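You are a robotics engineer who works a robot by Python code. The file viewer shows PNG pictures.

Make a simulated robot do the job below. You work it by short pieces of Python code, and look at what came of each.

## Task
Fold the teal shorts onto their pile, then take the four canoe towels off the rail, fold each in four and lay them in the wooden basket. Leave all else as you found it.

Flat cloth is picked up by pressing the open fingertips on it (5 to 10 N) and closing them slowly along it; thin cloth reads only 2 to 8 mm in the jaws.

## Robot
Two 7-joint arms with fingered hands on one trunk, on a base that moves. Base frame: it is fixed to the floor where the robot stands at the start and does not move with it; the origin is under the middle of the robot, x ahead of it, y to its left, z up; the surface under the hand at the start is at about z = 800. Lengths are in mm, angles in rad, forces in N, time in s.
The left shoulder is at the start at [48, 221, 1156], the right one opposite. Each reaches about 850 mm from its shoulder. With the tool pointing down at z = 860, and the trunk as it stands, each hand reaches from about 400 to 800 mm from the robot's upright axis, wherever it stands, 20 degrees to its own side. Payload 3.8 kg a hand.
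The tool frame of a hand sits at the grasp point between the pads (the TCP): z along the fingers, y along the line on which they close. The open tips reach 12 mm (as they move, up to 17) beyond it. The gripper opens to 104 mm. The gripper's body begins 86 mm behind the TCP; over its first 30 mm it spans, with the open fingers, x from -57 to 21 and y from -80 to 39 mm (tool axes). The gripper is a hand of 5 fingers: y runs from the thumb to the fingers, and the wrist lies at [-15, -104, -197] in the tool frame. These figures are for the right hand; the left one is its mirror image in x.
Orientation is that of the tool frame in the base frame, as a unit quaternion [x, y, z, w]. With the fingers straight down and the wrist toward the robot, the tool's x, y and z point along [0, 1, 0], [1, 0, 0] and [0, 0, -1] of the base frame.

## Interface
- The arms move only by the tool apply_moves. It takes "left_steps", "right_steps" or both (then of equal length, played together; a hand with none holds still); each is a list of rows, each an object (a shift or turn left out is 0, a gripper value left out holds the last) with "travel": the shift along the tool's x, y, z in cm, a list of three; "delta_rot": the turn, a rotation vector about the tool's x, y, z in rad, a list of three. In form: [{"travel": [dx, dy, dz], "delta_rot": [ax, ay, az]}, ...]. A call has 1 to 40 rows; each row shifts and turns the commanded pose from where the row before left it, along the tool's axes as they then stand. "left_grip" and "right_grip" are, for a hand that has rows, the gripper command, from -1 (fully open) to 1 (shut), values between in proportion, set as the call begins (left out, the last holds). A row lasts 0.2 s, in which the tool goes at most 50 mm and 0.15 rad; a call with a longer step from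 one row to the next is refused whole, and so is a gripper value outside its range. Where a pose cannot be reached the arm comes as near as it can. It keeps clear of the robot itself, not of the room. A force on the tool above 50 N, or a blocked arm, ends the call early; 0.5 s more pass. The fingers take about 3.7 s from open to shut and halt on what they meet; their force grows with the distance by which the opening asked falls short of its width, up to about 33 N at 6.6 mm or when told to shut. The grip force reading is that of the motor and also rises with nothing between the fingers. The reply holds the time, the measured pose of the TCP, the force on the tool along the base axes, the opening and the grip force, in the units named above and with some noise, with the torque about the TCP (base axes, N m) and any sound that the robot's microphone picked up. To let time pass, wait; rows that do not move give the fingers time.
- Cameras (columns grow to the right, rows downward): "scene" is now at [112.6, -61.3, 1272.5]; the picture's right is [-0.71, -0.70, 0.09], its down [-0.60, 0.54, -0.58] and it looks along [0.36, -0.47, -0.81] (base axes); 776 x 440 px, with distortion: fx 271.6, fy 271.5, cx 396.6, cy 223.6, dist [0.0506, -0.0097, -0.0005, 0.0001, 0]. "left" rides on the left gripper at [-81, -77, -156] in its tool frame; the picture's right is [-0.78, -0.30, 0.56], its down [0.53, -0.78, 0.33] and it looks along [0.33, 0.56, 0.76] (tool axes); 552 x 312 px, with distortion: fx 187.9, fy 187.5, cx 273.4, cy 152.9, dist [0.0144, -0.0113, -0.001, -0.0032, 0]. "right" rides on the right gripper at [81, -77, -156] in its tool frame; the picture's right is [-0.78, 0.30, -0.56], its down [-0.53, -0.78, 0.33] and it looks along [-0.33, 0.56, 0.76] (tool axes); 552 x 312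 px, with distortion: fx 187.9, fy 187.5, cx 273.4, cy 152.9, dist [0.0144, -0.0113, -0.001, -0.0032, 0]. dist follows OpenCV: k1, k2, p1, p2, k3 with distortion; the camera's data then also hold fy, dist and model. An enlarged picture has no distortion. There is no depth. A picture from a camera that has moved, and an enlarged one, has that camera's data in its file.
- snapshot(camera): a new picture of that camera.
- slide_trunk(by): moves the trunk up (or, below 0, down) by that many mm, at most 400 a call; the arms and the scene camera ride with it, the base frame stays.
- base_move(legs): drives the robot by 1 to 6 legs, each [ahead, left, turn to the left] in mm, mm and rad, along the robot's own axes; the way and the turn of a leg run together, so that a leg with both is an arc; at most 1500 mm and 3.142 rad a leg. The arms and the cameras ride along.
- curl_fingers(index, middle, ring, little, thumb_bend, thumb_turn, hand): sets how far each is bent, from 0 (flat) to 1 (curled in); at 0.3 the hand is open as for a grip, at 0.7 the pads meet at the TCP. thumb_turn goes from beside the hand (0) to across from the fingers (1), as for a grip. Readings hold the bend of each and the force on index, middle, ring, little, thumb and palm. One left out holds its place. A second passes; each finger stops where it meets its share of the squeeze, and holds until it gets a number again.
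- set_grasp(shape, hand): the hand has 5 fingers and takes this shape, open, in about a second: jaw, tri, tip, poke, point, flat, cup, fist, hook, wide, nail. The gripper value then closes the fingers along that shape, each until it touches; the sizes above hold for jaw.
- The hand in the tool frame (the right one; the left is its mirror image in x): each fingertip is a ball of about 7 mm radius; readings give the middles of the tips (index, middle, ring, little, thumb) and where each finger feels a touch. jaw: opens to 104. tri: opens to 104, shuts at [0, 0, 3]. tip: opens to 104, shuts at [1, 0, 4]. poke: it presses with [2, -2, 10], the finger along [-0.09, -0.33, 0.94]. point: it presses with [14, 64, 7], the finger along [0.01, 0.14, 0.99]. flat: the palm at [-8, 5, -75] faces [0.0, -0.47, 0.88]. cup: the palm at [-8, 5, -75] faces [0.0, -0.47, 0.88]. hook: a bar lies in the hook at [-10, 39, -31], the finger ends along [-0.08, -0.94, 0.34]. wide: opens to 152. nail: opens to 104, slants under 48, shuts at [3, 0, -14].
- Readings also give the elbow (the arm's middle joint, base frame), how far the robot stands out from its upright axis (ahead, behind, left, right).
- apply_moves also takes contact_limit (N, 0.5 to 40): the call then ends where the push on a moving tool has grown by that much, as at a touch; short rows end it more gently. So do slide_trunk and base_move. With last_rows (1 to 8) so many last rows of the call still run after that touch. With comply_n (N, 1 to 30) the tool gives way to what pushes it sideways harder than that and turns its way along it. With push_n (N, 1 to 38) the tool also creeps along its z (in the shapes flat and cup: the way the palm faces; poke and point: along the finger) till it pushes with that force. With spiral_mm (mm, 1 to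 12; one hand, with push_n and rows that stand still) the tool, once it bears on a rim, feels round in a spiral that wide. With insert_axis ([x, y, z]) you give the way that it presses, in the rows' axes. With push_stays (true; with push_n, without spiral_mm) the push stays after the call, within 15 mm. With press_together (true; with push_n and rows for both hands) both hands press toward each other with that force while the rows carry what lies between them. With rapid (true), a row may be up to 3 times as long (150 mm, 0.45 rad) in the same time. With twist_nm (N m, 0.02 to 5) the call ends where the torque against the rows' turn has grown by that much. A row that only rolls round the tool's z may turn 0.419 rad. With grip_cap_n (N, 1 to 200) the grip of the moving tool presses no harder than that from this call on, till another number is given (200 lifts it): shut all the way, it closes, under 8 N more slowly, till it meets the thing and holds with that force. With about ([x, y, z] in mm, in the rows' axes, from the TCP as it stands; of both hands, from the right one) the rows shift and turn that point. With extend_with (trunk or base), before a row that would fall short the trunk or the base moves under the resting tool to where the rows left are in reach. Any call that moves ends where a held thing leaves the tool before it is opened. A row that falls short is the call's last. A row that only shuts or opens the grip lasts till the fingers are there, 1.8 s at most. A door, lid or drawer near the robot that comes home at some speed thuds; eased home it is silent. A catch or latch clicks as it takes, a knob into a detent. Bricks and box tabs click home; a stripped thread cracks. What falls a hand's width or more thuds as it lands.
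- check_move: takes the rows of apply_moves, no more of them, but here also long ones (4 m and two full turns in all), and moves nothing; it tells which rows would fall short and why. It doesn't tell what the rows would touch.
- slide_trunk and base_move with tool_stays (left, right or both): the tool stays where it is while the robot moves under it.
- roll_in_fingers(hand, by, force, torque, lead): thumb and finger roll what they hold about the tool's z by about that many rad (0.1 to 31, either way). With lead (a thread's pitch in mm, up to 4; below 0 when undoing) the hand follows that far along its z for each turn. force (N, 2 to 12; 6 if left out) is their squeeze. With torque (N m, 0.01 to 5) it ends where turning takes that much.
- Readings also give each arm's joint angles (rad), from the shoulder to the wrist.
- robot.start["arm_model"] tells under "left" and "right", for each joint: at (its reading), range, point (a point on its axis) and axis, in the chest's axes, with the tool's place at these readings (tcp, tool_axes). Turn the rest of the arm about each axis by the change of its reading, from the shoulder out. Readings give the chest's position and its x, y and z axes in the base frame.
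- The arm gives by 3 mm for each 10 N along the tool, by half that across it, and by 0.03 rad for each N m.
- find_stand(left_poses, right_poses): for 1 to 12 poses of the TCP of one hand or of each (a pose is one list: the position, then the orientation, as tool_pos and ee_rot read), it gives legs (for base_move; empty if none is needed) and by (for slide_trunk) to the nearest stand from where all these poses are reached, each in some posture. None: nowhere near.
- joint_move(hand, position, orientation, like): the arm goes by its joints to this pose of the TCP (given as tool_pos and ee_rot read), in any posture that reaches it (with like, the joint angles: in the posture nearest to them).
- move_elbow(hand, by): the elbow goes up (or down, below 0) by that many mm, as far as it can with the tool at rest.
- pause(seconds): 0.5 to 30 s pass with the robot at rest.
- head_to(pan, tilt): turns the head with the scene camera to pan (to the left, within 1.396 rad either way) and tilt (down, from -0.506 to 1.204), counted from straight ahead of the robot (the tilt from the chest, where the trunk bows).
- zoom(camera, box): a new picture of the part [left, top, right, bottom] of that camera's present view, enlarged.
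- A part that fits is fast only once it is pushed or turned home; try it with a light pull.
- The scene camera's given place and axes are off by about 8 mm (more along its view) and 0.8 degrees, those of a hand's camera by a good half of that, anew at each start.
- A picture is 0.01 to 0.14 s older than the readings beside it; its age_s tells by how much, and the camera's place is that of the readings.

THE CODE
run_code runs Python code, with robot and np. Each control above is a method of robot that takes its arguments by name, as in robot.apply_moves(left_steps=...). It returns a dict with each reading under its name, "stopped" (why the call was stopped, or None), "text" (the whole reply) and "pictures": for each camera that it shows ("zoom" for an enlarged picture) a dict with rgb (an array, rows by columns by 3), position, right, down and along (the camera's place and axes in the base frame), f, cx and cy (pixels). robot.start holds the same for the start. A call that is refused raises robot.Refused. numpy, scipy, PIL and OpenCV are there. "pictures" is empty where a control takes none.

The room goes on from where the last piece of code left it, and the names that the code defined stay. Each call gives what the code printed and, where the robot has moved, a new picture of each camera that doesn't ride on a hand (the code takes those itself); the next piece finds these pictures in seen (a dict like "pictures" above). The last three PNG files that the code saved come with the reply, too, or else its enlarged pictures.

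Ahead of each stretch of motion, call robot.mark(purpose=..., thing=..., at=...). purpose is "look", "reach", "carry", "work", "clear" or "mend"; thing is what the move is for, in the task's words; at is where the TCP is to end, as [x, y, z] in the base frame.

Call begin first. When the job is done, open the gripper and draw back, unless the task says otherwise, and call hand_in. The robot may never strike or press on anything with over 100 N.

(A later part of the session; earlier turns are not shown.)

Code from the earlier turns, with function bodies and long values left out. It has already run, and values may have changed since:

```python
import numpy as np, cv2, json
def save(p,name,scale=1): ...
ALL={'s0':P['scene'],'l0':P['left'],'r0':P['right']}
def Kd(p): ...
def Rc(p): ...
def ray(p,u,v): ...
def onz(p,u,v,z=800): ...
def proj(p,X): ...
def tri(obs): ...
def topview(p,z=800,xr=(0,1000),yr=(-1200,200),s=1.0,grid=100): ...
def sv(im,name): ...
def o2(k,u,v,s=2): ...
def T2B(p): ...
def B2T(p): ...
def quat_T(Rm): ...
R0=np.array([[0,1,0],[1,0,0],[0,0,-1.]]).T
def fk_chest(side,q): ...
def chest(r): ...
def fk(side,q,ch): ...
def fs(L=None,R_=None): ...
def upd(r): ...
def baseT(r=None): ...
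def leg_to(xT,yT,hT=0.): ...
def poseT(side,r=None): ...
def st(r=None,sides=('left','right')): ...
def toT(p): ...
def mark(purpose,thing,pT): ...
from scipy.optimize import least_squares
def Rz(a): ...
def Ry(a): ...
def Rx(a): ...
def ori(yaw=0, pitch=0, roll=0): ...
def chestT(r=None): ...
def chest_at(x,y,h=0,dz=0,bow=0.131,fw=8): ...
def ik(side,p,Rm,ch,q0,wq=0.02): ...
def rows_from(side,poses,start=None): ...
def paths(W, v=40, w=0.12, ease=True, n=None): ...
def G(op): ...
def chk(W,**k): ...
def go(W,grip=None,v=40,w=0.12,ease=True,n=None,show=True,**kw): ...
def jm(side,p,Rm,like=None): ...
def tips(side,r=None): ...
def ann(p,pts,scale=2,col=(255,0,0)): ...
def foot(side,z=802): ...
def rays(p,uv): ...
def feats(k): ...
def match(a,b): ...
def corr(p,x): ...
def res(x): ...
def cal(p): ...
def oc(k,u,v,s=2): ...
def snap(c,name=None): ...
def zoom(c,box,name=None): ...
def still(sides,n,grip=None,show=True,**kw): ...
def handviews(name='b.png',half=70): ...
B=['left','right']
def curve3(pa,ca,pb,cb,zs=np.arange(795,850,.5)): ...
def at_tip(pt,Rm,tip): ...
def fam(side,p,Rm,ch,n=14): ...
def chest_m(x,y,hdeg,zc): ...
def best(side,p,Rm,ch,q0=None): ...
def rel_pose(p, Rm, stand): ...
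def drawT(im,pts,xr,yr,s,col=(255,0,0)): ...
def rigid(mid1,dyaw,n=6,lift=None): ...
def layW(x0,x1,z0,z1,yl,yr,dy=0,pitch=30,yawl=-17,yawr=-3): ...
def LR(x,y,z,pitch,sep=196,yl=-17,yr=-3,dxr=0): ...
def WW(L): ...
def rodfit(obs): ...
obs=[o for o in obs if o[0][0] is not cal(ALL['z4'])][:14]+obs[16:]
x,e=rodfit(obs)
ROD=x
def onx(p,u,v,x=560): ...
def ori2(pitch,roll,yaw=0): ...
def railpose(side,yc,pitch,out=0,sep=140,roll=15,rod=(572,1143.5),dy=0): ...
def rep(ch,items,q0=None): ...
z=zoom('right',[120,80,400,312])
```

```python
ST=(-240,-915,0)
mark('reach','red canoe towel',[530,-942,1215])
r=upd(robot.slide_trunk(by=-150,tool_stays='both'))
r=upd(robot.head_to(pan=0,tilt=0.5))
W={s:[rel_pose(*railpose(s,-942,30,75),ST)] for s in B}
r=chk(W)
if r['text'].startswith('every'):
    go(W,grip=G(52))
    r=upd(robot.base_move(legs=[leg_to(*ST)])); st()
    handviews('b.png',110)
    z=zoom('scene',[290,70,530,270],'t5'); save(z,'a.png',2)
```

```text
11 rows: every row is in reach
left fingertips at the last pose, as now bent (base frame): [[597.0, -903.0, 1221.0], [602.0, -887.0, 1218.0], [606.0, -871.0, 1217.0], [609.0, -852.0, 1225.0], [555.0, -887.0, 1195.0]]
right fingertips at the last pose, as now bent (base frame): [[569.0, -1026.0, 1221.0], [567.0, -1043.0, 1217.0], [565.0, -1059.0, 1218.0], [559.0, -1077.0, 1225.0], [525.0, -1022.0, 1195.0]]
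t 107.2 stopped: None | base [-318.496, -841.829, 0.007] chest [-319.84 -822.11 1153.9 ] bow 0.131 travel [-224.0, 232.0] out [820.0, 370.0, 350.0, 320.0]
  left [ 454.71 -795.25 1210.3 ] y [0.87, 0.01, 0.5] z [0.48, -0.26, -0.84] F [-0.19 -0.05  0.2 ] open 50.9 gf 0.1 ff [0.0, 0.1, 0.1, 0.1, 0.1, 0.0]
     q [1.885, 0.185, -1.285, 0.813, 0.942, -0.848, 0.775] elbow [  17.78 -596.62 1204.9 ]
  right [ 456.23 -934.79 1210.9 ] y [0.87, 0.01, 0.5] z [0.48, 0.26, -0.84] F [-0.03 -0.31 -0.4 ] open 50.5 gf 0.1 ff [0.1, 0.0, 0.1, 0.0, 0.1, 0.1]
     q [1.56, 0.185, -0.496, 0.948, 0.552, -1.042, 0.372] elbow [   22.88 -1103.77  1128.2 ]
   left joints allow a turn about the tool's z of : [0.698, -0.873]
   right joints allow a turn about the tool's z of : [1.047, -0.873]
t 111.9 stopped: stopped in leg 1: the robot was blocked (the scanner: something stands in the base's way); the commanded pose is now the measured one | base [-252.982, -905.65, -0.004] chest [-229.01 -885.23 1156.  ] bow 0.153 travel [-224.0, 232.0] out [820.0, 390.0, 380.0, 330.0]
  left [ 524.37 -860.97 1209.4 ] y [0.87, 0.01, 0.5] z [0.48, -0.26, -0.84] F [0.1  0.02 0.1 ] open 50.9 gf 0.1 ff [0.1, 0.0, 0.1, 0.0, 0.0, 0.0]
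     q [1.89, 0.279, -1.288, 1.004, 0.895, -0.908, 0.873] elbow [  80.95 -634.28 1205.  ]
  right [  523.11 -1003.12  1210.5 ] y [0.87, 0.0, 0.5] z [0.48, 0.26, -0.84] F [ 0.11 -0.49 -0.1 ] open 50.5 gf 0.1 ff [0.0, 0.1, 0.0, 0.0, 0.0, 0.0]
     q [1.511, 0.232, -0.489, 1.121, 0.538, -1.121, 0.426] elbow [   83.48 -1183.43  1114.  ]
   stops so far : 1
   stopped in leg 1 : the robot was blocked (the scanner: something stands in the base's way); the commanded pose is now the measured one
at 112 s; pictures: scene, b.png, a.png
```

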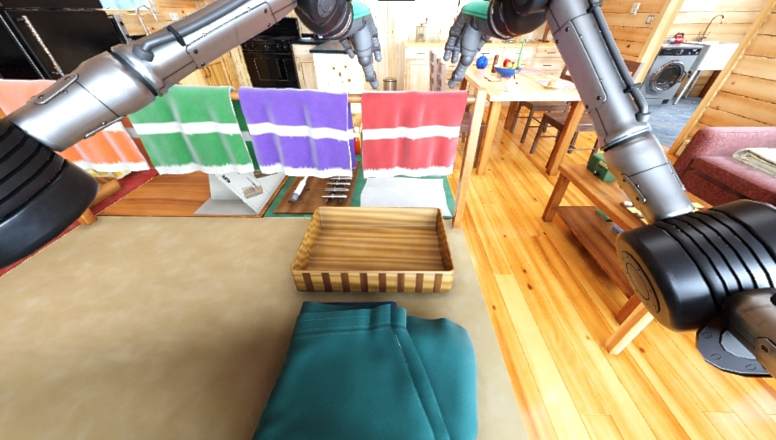

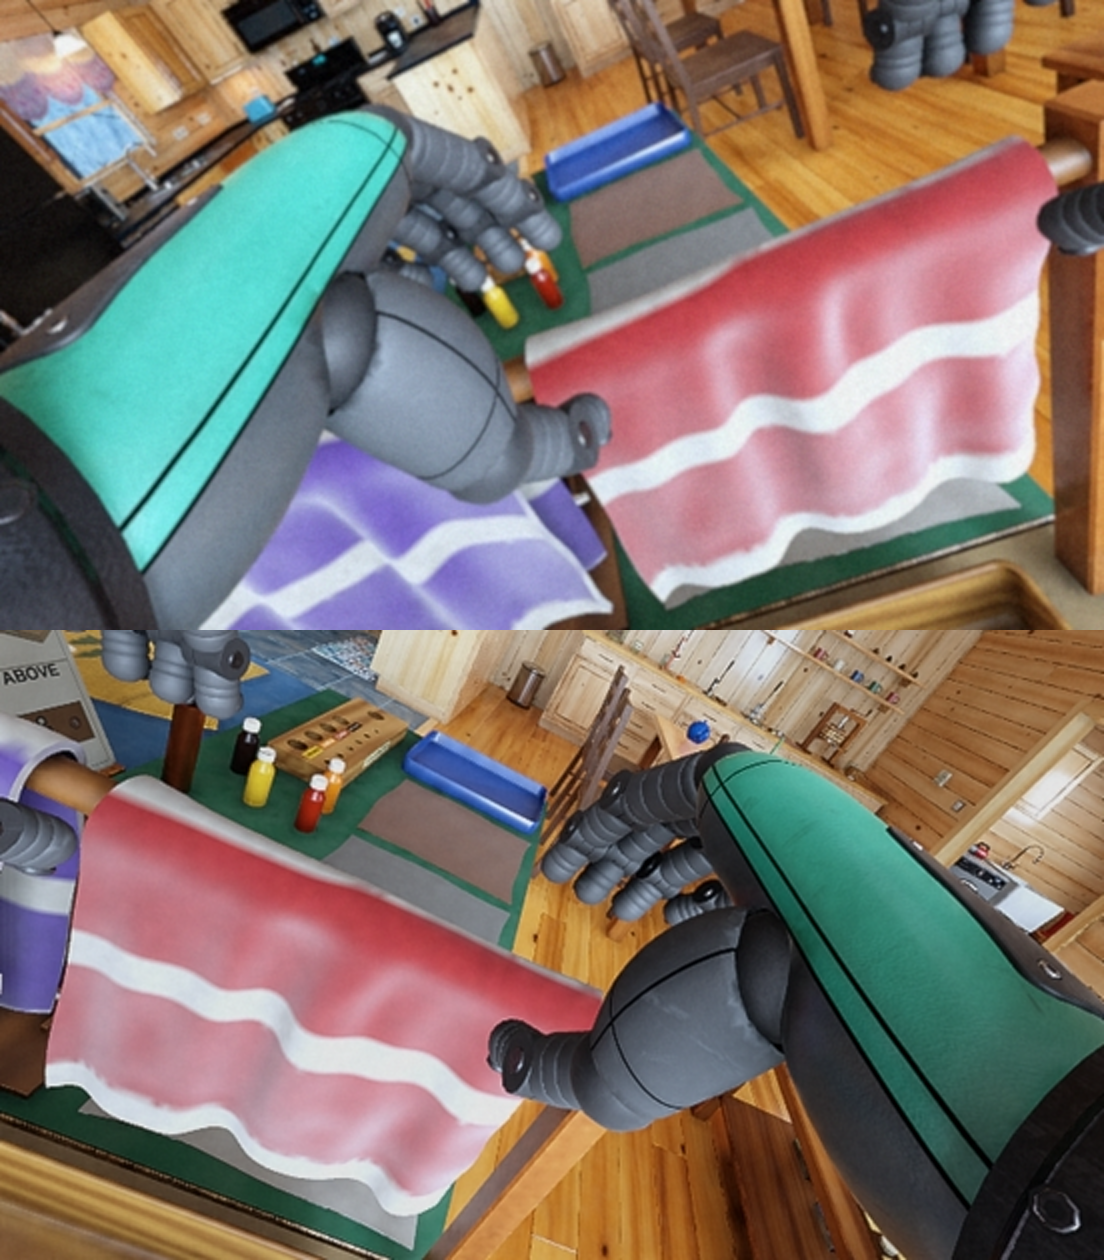

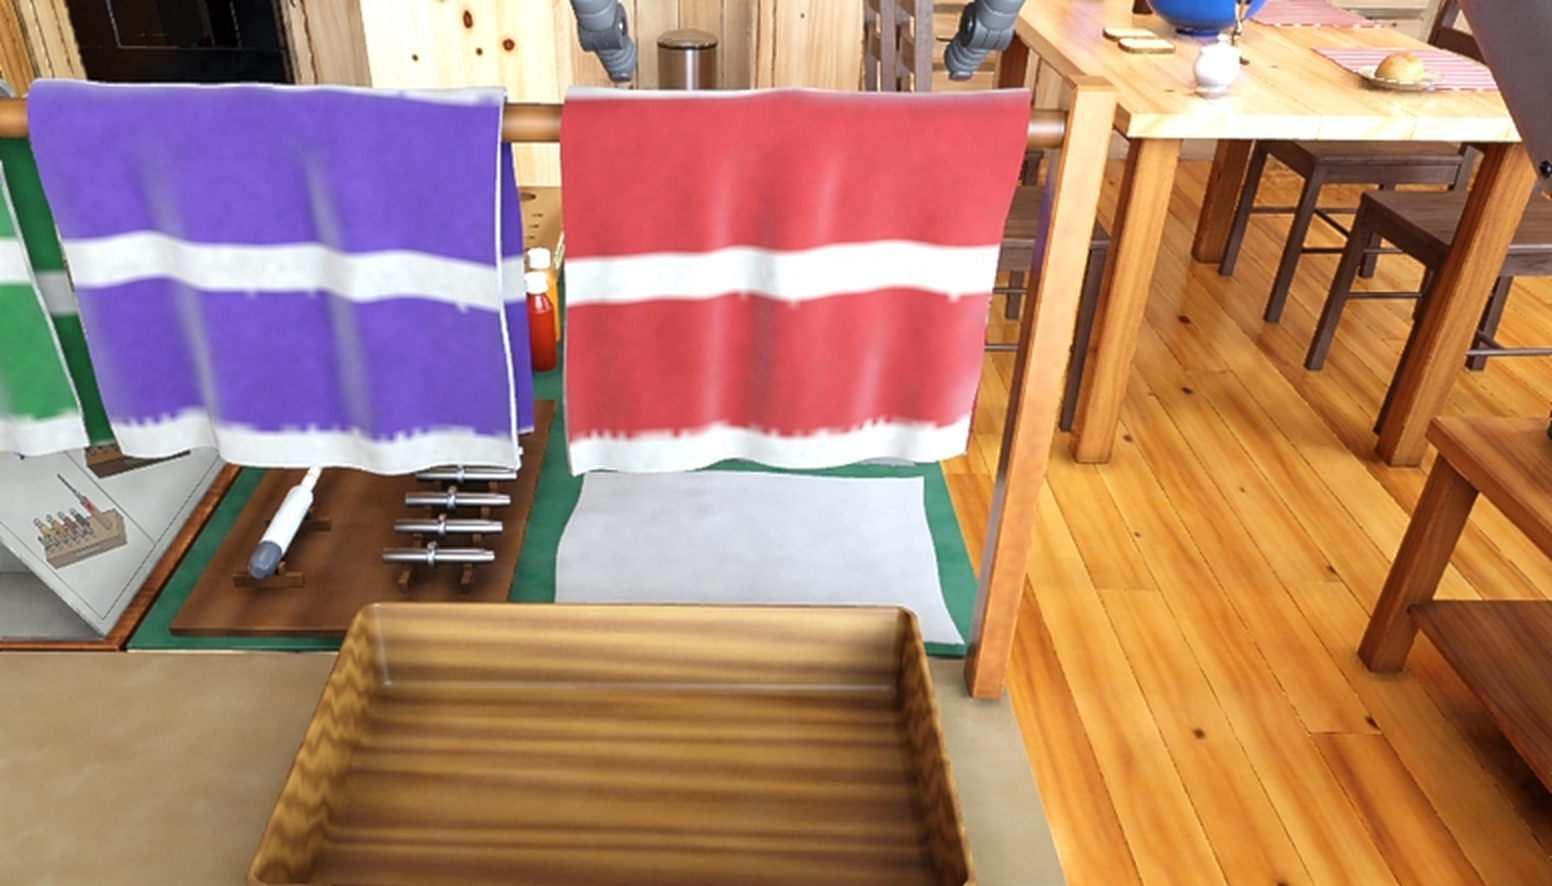

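```python
def zat(c,X,half=25,name=None):
    p=snap(c); uv=proj(p,X)[0]; W_,H_=(776,440) if c=='scene' else (552,312); hw=half*W_/H_
    u=np.clip(uv[0],hw,W_-hw); v=np.clip(uv[1],half,H_-half)
    return zoom(c,[u-hw,v-half,u+hw,v+half],name)
def drawrod(z,rod,y0,y1,r=9.5,scale=1):
    im=cv2.resize(z['rgb'],None,fx=scale,fy=scale,interpolation=cv2.INTER_CUBIC)
    for y in (y0,y1):
        a=np.linspace(0,2*np.pi,40); uv=proj(z,np.c_[rod[0]+r*np.cos(a),np.full(40,y),rod[1]+r*np.sin(a)])
        cv2.polylines(im,[np.round(((uv+.5)*scale-.5)*8).astype(np.int32)],True,(0,255,0),1,cv2.LINE_AA,3)
    return im
rod=(572,1143.5)
ims=[drawrod(zat('right',[572,-814,1143],26,'ra'),rod,-800,-828),drawrod(zat('left',[572,-1064,1143],26,'la'),rod,-1056,-1074),
     drawrod(zat('left',[572,-814,1143],26,'lb'),rod,-800,-828),drawrod(zat('right',[572,-942,1143],40,'rb'),rod,-912,-972,r=14)]
sv(cv2.resize(np.vstack([np.hstack(ims[:2]),np.hstack(ims[2:])]),None,fx=1.5,fy=1.5,interpolation=cv2.INTER_CUBIC),'a.png')
z=zoom('scene',[330,60,510,130],'t6'); im=drawrod(z,rod,-800,-828,scale=2); 
for uv in proj(z,np.vstack([tips('left'),tips('right')])): cv2.drawMarker(im,tuple(int(round((c+.5)*2-.5)) for c in uv),(255,255,0),cv2.MARKER_CROSS,10,1)
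sv(im,'b.png')
```

```text
at 112 s; pictures: a.png, b.png
```

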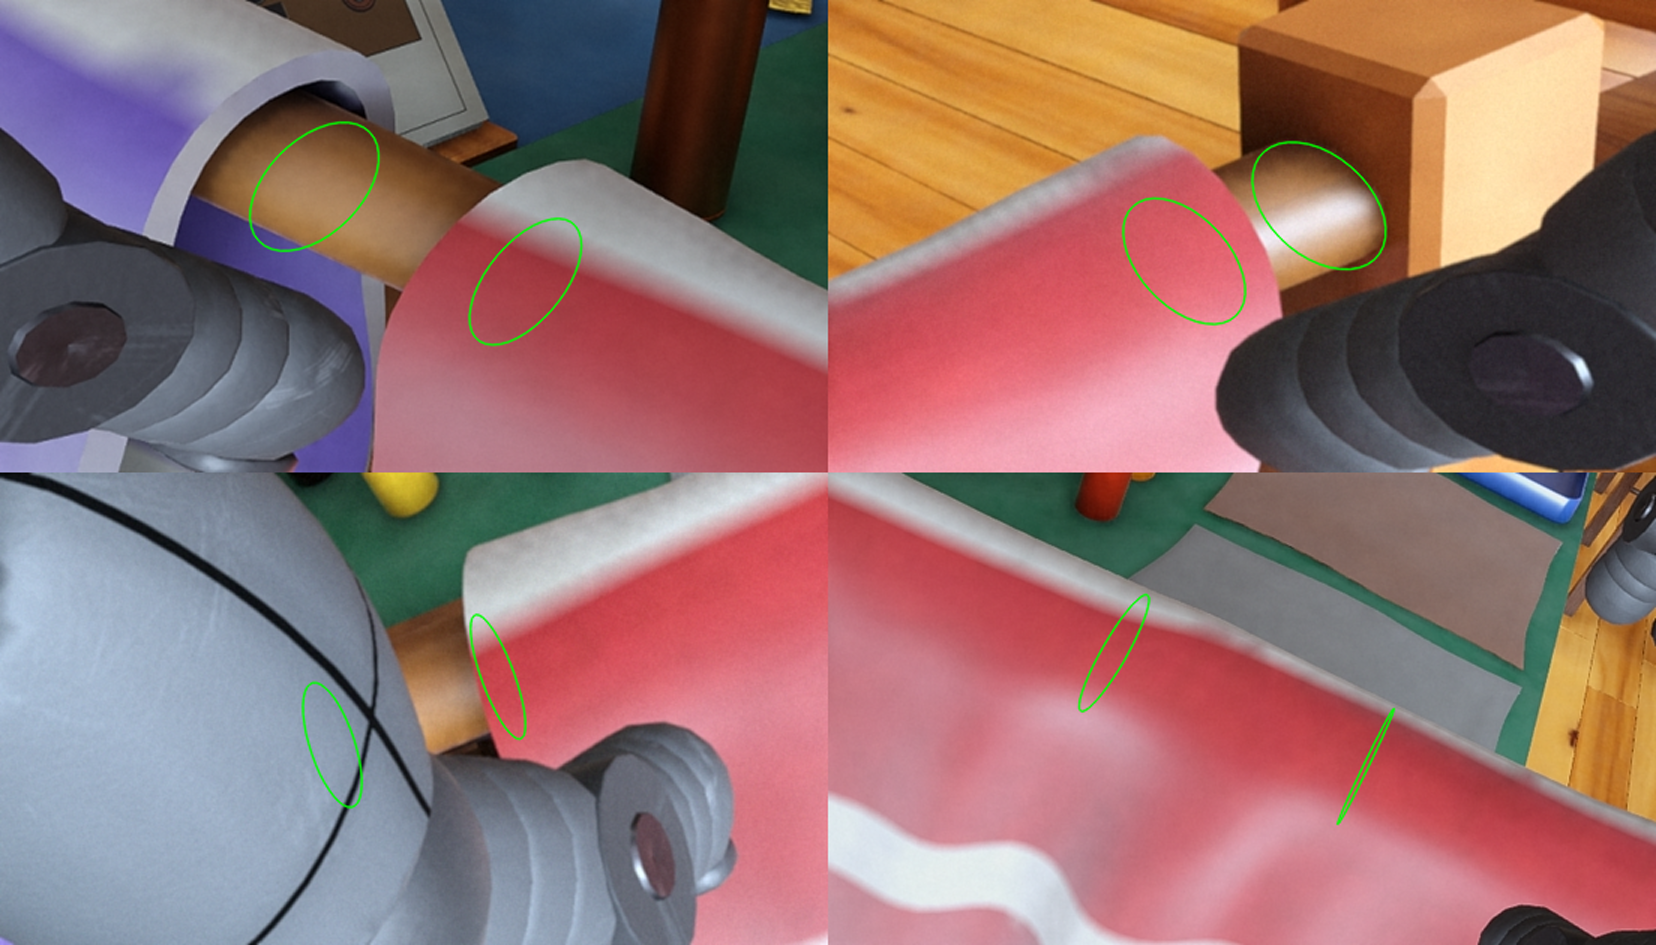

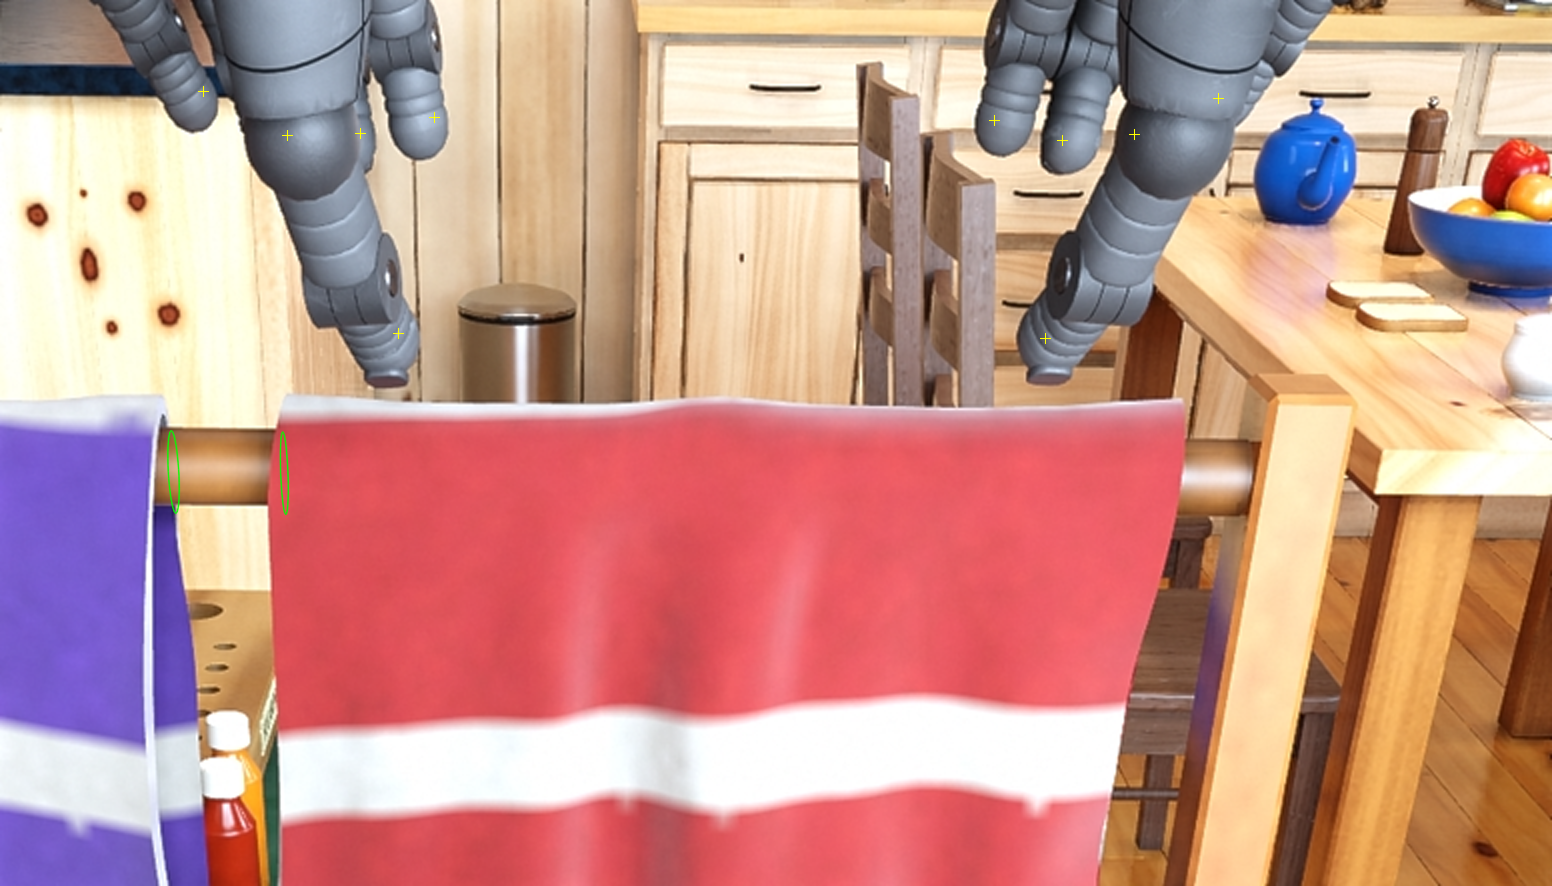

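```python
ROD2=(573.5,1145.5)
W={s:[railpose(s,-941,30,35,rod=ROD2,sep=138),railpose(s,-941,30,-1.5,rod=ROD2,sep=138)] for s in B}
r=chk(W,v=20)
if r['text'].startswith('every'):
    mark('reach','red canoe towel',[572,-941,1148])
    go({s:W[s][:1] for s in B},v=25,show=False)
    go({s:W[s][1:] for s in B},v=10,contact_limit=6)
    handviews('b.png',80)
    z=zoom('scene',[330,60,510,130]); save(z,'a.png',2)
```

```text
6 rows: every row is in reach
left fingertips at the last pose, as now bent (base frame): [[696.0, -1006.0, 1164.0], [702.0, -991.0, 1160.0], [706.0, -975.0, 1160.0], [709.0, -956.0, 1169.0], [642.0, -987.0, 1130.0]]
right fingertips at the last pose, as now bent (base frame): [[668.0, -1127.0, 1163.0], [666.0, -1143.0, 1160.0], [664.0, -1159.0, 1160.0], [657.0, -1176.0, 1168.0], [610.0, -1119.0, 1129.0]]
t 116.0 stopped: None | base [-252.982, -905.65, -0.004] chest [-228.97 -885.43 1156.  ] bow 0.153 travel [-224.0, 232.0] out [880.0, 390.0, 350.0, 310.0]
  left [ 572.71 -873.05 1146.7 ] y [0.87, -0.0, 0.49] z [0.48, -0.26, -0.84] F [ 0.02 -0.1   0.2 ] open 50.9 gf 0.1 ff [0.1, 0.0, 0.0, 0.1, 0.0, 0.0]
     q [1.808, 0.099, -1.281, 0.661, 0.906, -0.71, 0.73] elbow [  89.38 -686.84 1182.9 ]
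  right [  573.04 -1009.27  1147.6 ] y [0.87, 0.0, 0.5] z [0.48, 0.26, -0.84] F [-0.08 -0.53 -0.1 ] open 50.5 gf 0.1 ff [0.1, 0.0, 0.0, 0.0, 0.1, 0.1]
     q [1.506, 0.168, -0.496, 0.852, 0.55, -0.888, 0.314] elbow [   86.09 -1163.91  1111.9 ]
   left joints allow a turn about the tool's z of : [0.175, -0.349]
   right joints allow a turn about the tool's z of : [0.698, -0.349]
   stops so far : 1
at 116 s; pictures: scene, b.png, a.png
```

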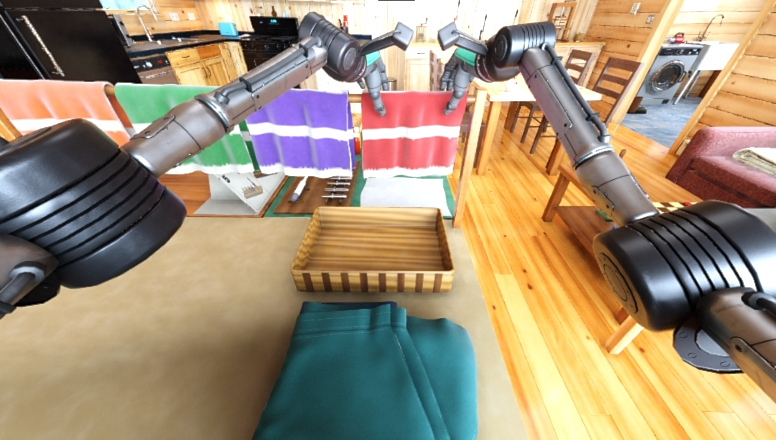

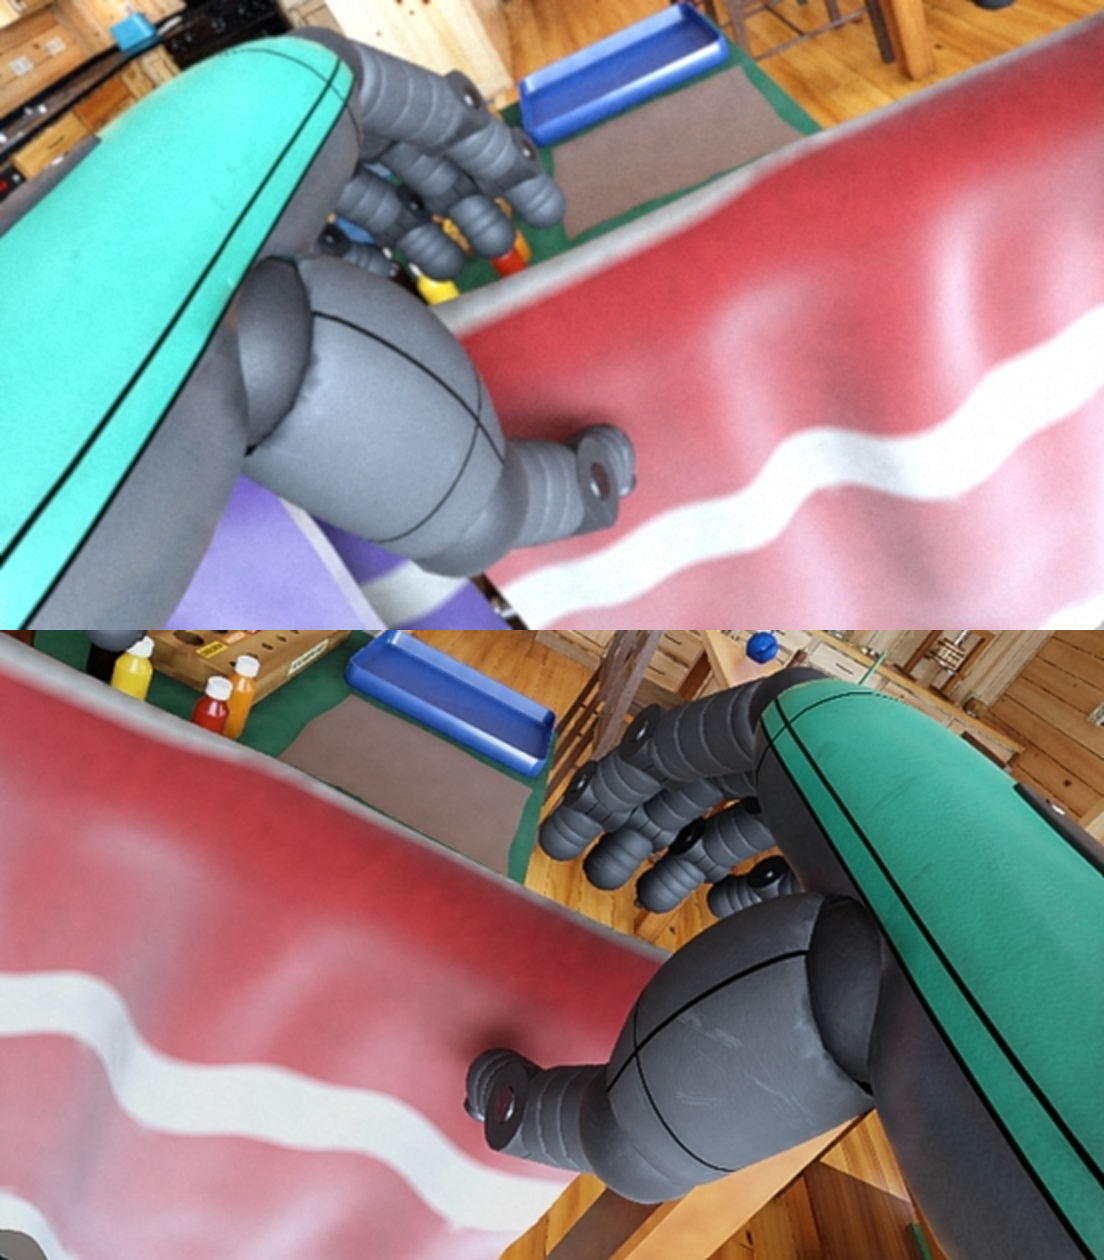

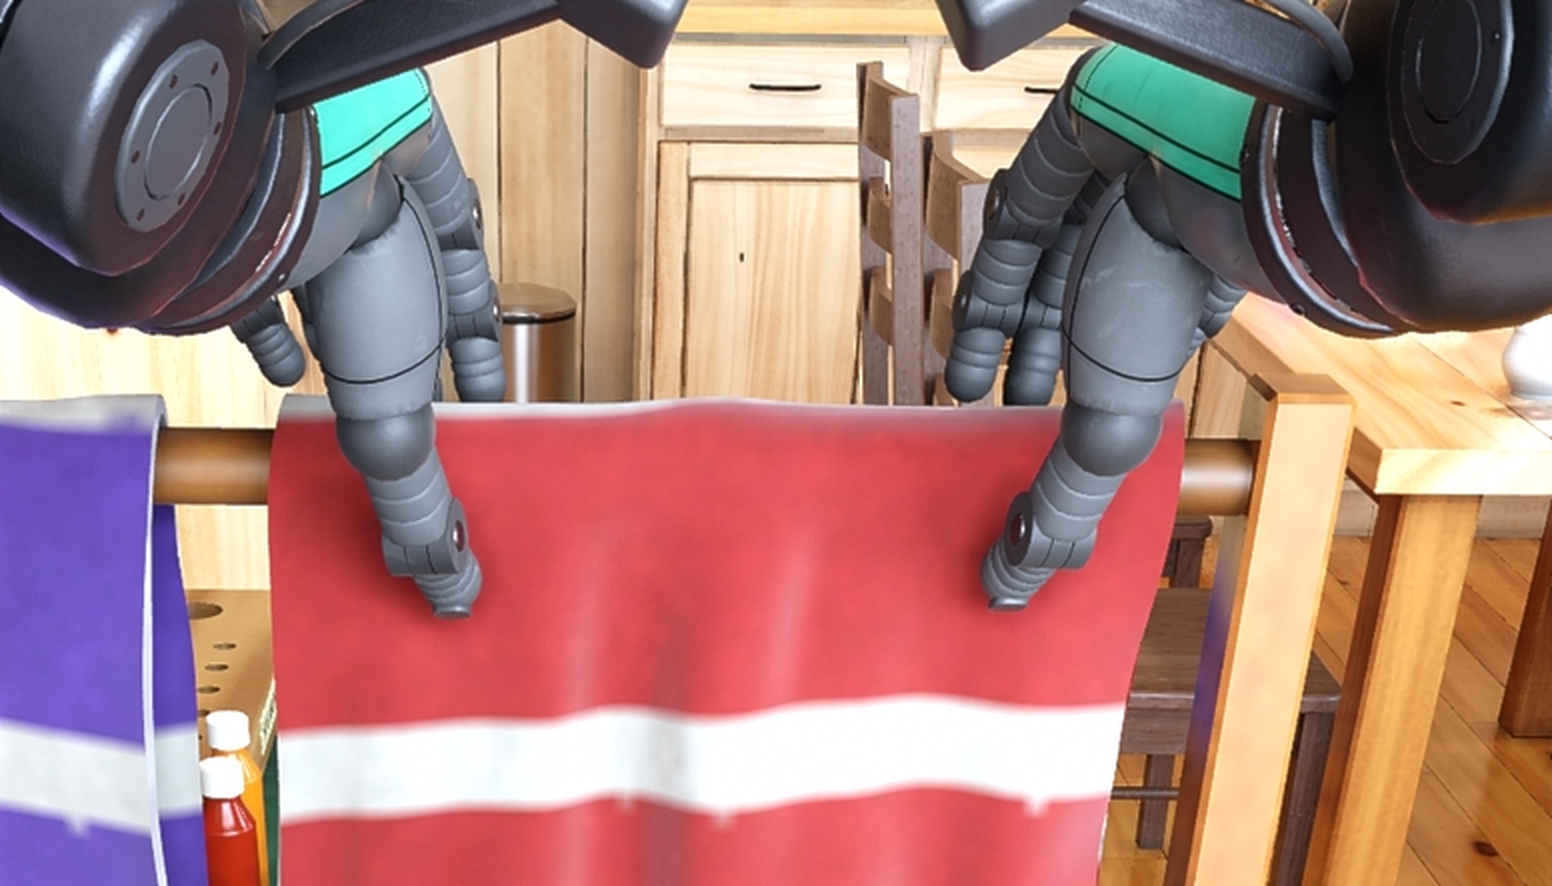

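```python
mark('work','red canoe towel',[572,-941,1148])
r=still(B,8,grip=1.0,grip_cap_n=10)
for s in B: print(s,r[s+'_fingertips'],(tips(s)[:,[0,2]]-np.array(ROD2)).round(1).tolist())
handviews('b.png',60)
z=zoom('scene',[330,60,510,130]); save(z,'a.png',2)
```

```text
t 120.0 stopped: None | base [-252.982, -905.65, -0.004] chest [-228.17 -885.34 1156.  ] bow 0.154 travel [-224.0, 232.0] out [860.0, 390.0, 350.0, 310.0]
  left [ 573.25 -872.3  1145.8 ] y [0.87, -0.01, 0.49] z [0.47, -0.27, -0.84] F [2.5  0.28 0.3 ] open 15.6 gf 10.4 ff [0.0, 0.0, 0.0, 0.2, 0.0, 0.1]
     q [1.808, 0.103, -1.279, 0.663, 0.909, -0.71, 0.724] elbow [  89.09 -685.58 1183.  ]
  right [  574.03 -1009.56  1149.3 ] y [0.86, 0.01, 0.5] z [0.49, 0.26, -0.84] F [ 5.33 -0.39  3.4 ] open 12.9 gf 9.8 ff [0.0, 0.0, 0.1, 0.1, 0.1, 0.0]
     q [1.511, 0.168, -0.494, 0.846, 0.557, -0.885, 0.298] elbow [   86.46 -1165.06  1114.  ]
   left_mean force : [2.07, -0.46, 0.76]
   right_mean force : [2.55, -1.1, 2.01]
   left joints allow a turn about the tool's z of : [0.175, -0.349]
   right joints allow a turn about the tool's z of : [0.698, -0.349]
   stops so far : 1
left [[-5.7, 16.1, 3.3], [11.0, 12.2, 5.5], [28.7, 13.5, 1.3], [43.6, 13.2, -12.3], [0.2, -19.0, 2.9]] [[14.5, 6.8], [14.5, -0.8], [16.0, -0.7], [11.3, 7.2], [-15.4, -11.6]]
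right [[6.6, 10.5, 4.3], [-12.5, 11.1, 5.4], [-28.0, 10.9, 0.7], [-43.9, 9.2, -11.3], [-0.4, -24.6, 2.6]] [[10.8, 6.9], [14.5, 2.2], [14.1, 2.7], [9.1, 8.4], [-19.4, -10.9]]
at 120 s; pictures: scene, b.png, a.png
```

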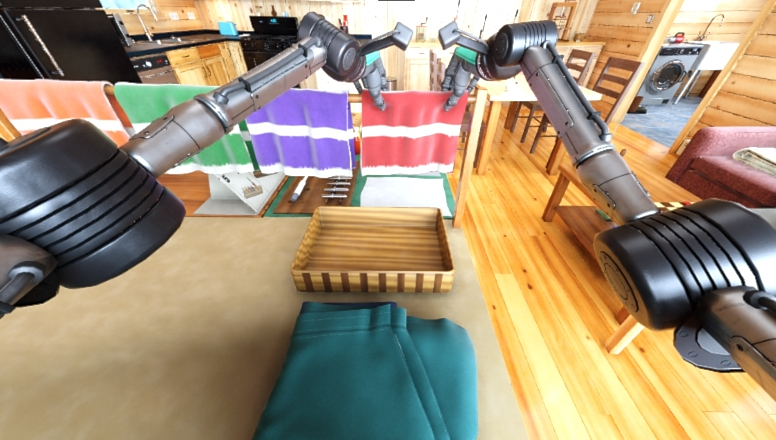

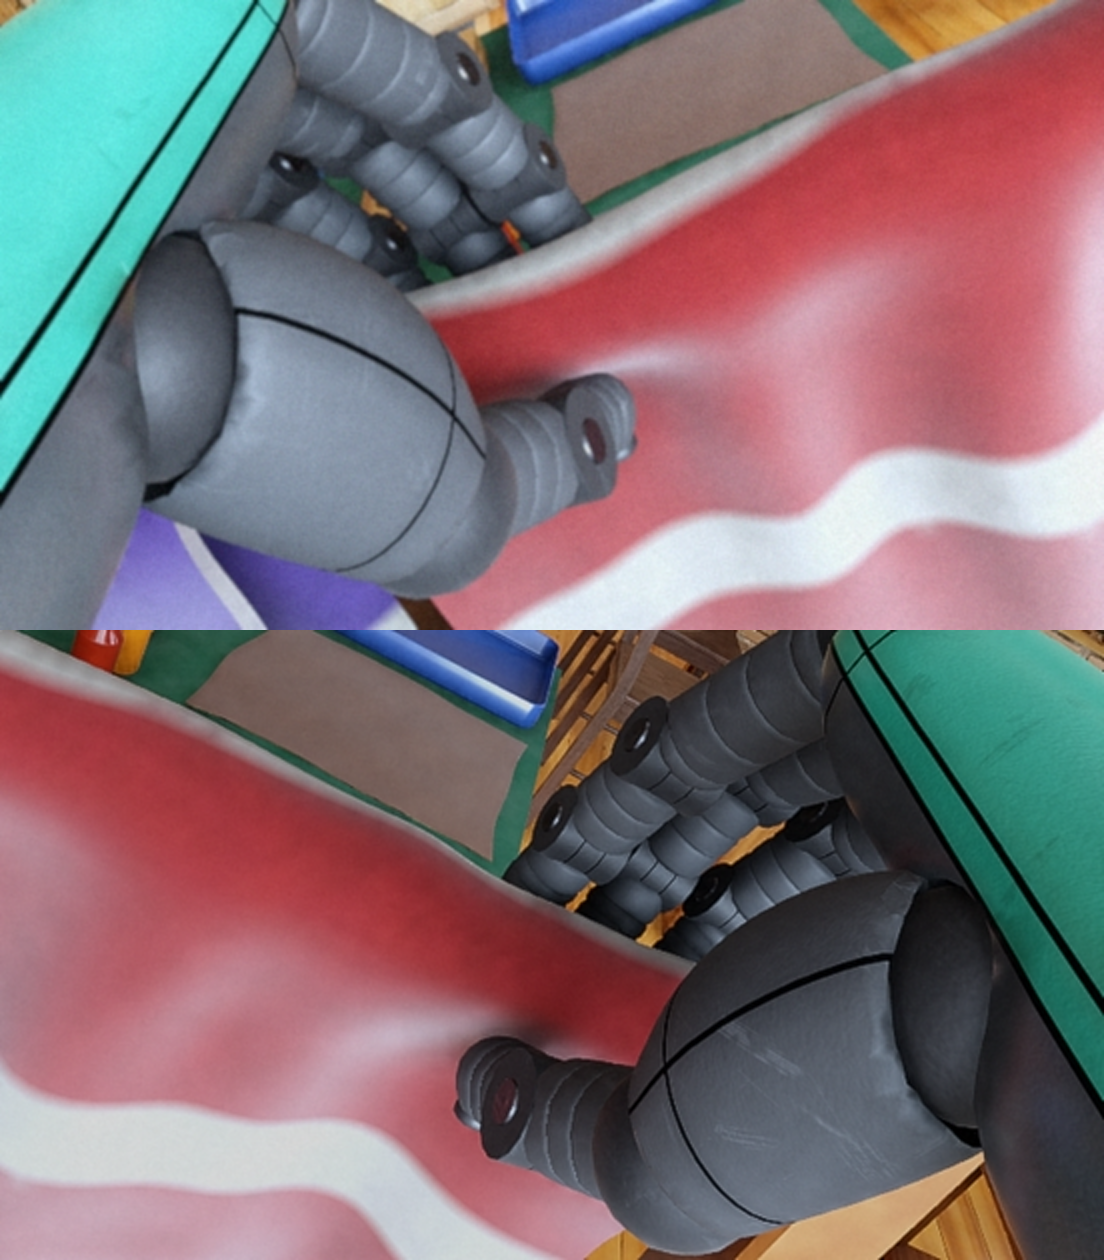

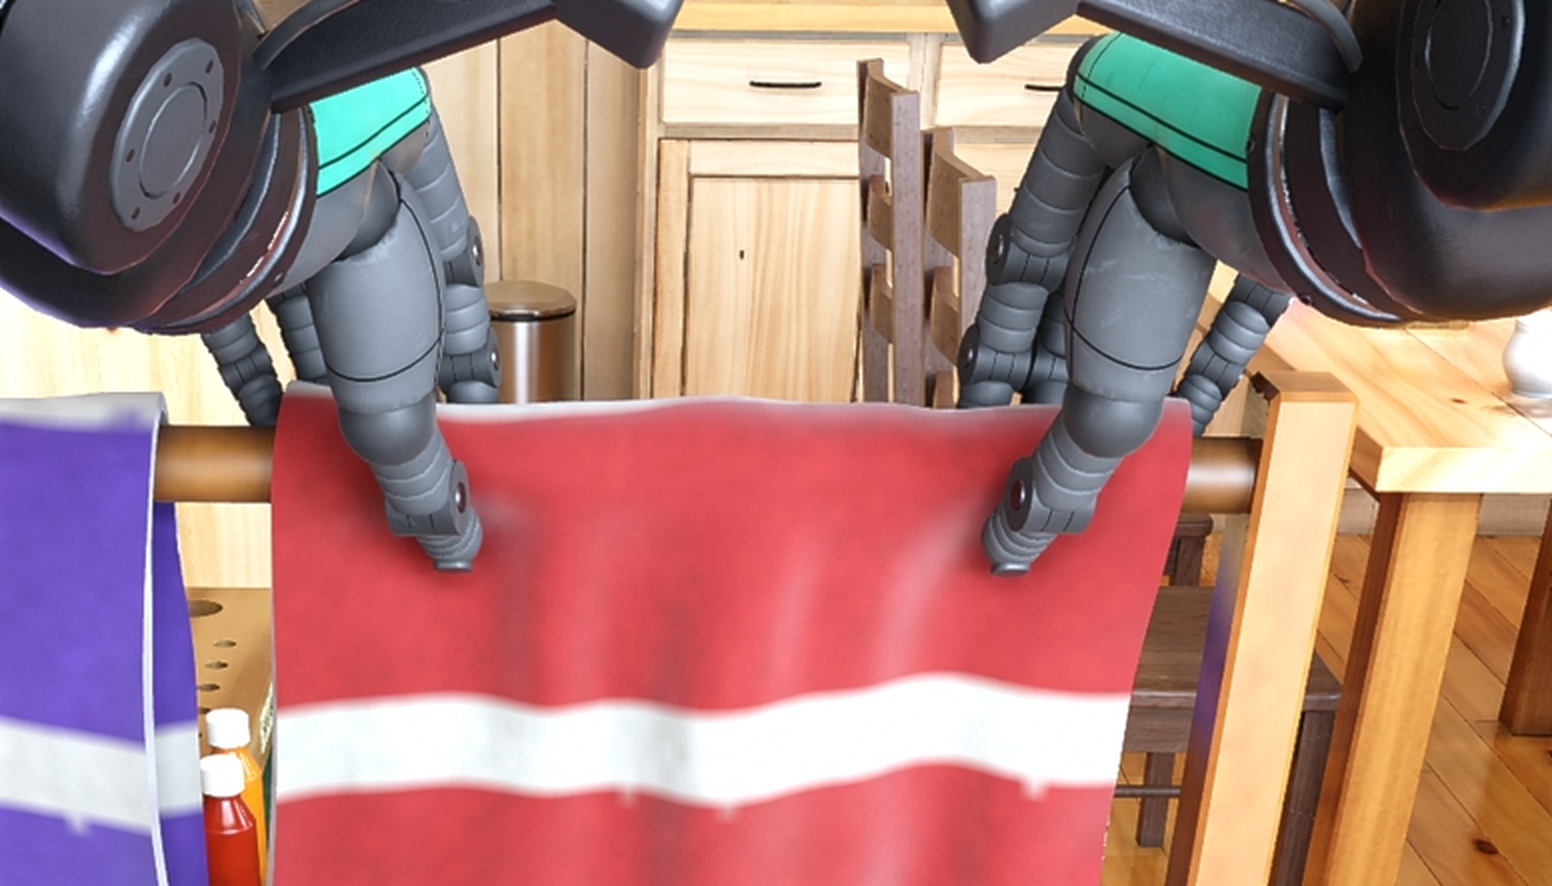

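```python
U=Ry(-30)@np.array([0,0,1.]); Fw=Ry(-30)@np.array([1.,0,0])
def shift(d):
    return {s:[(poseT(s)[0]+np.array(d[s] if isinstance(d,dict) else d),poseT(s)[1])] for s in B}
r=go(shift({'left':U*10-Fw*1,'right':U*8-Fw*5}),n=6,ease=False,grip=1.0)
for s in B: print(s,r[s+'_fingertips'],(tips(s)[:,[0,2]]-np.array(ROD2)).round(1).tolist())
handviews('b.png',60)
z=zoom('scene',[330,60,510,130]); save(z,'a.png',2)
```

```text
t 121.5 stopped: None | base [-252.765, -905.701, -0.004] chest [-223.22 -885.41 1155.6 ] bow 0.159 travel [-224.0, 232.0] out [860.0, 390.0, 350.0, 310.0]
  left [ 572.86 -872.39 1146.7 ] y [0.87, -0.0, 0.49] z [0.47, -0.26, -0.84] F [ 7.69  0.06 -7.3 ] open 13.7 gf 10.4 ff [0.0, 0.1, 0.0, 0.0, 0.1, 0.1]
     q [1.81, 0.126, -1.279, 0.712, 0.895, -0.737, 0.75] elbow [  89.66 -679.69 1183.  ]
  right [  572.13 -1010.21  1149.6 ] y [0.86, 0.01, 0.5] z [0.48, 0.26, -0.84] F [14.46 -1.23  1.9 ] open 11.8 gf 9.8 ff [0.0, 0.0, 0.0, 0.0, 0.0, 0.0]
     q [1.492, 0.183, -0.492, 0.904, 0.552, -0.911, 0.318] elbow [   84.48 -1169.74  1107.8 ]
   left joints allow a turn about the tool's z of : [0.175, -0.524]
   right joints allow a turn about the tool's z of : [0.698, -0.524]
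   stops so far : 1
left [[-5.7, 16.1, 3.3], [10.2, 12.8, 6.0], [28.0, 14.2, 1.0], [43.0, 14.4, -12.2], [0.2, -19.0, 2.9]] [[14.2, 7.6], [14.7, 0.0], [15.9, 0.9], [11.9, 8.7], [-15.8, -10.5]]
right [[6.9, 11.8, 5.4], [-10.9, 11.7, 6.2], [-28.1, 11.3, 1.6], [-44.1, 10.1, -10.6], [-0.2, -24.4, 3.5]] [[10.5, 7.0], [13.2, 2.4], [13.1, 2.3], [8.3, 8.5], [-20.7, -11.1]]
at 122 s; pictures: scene, b.png, a.png
```

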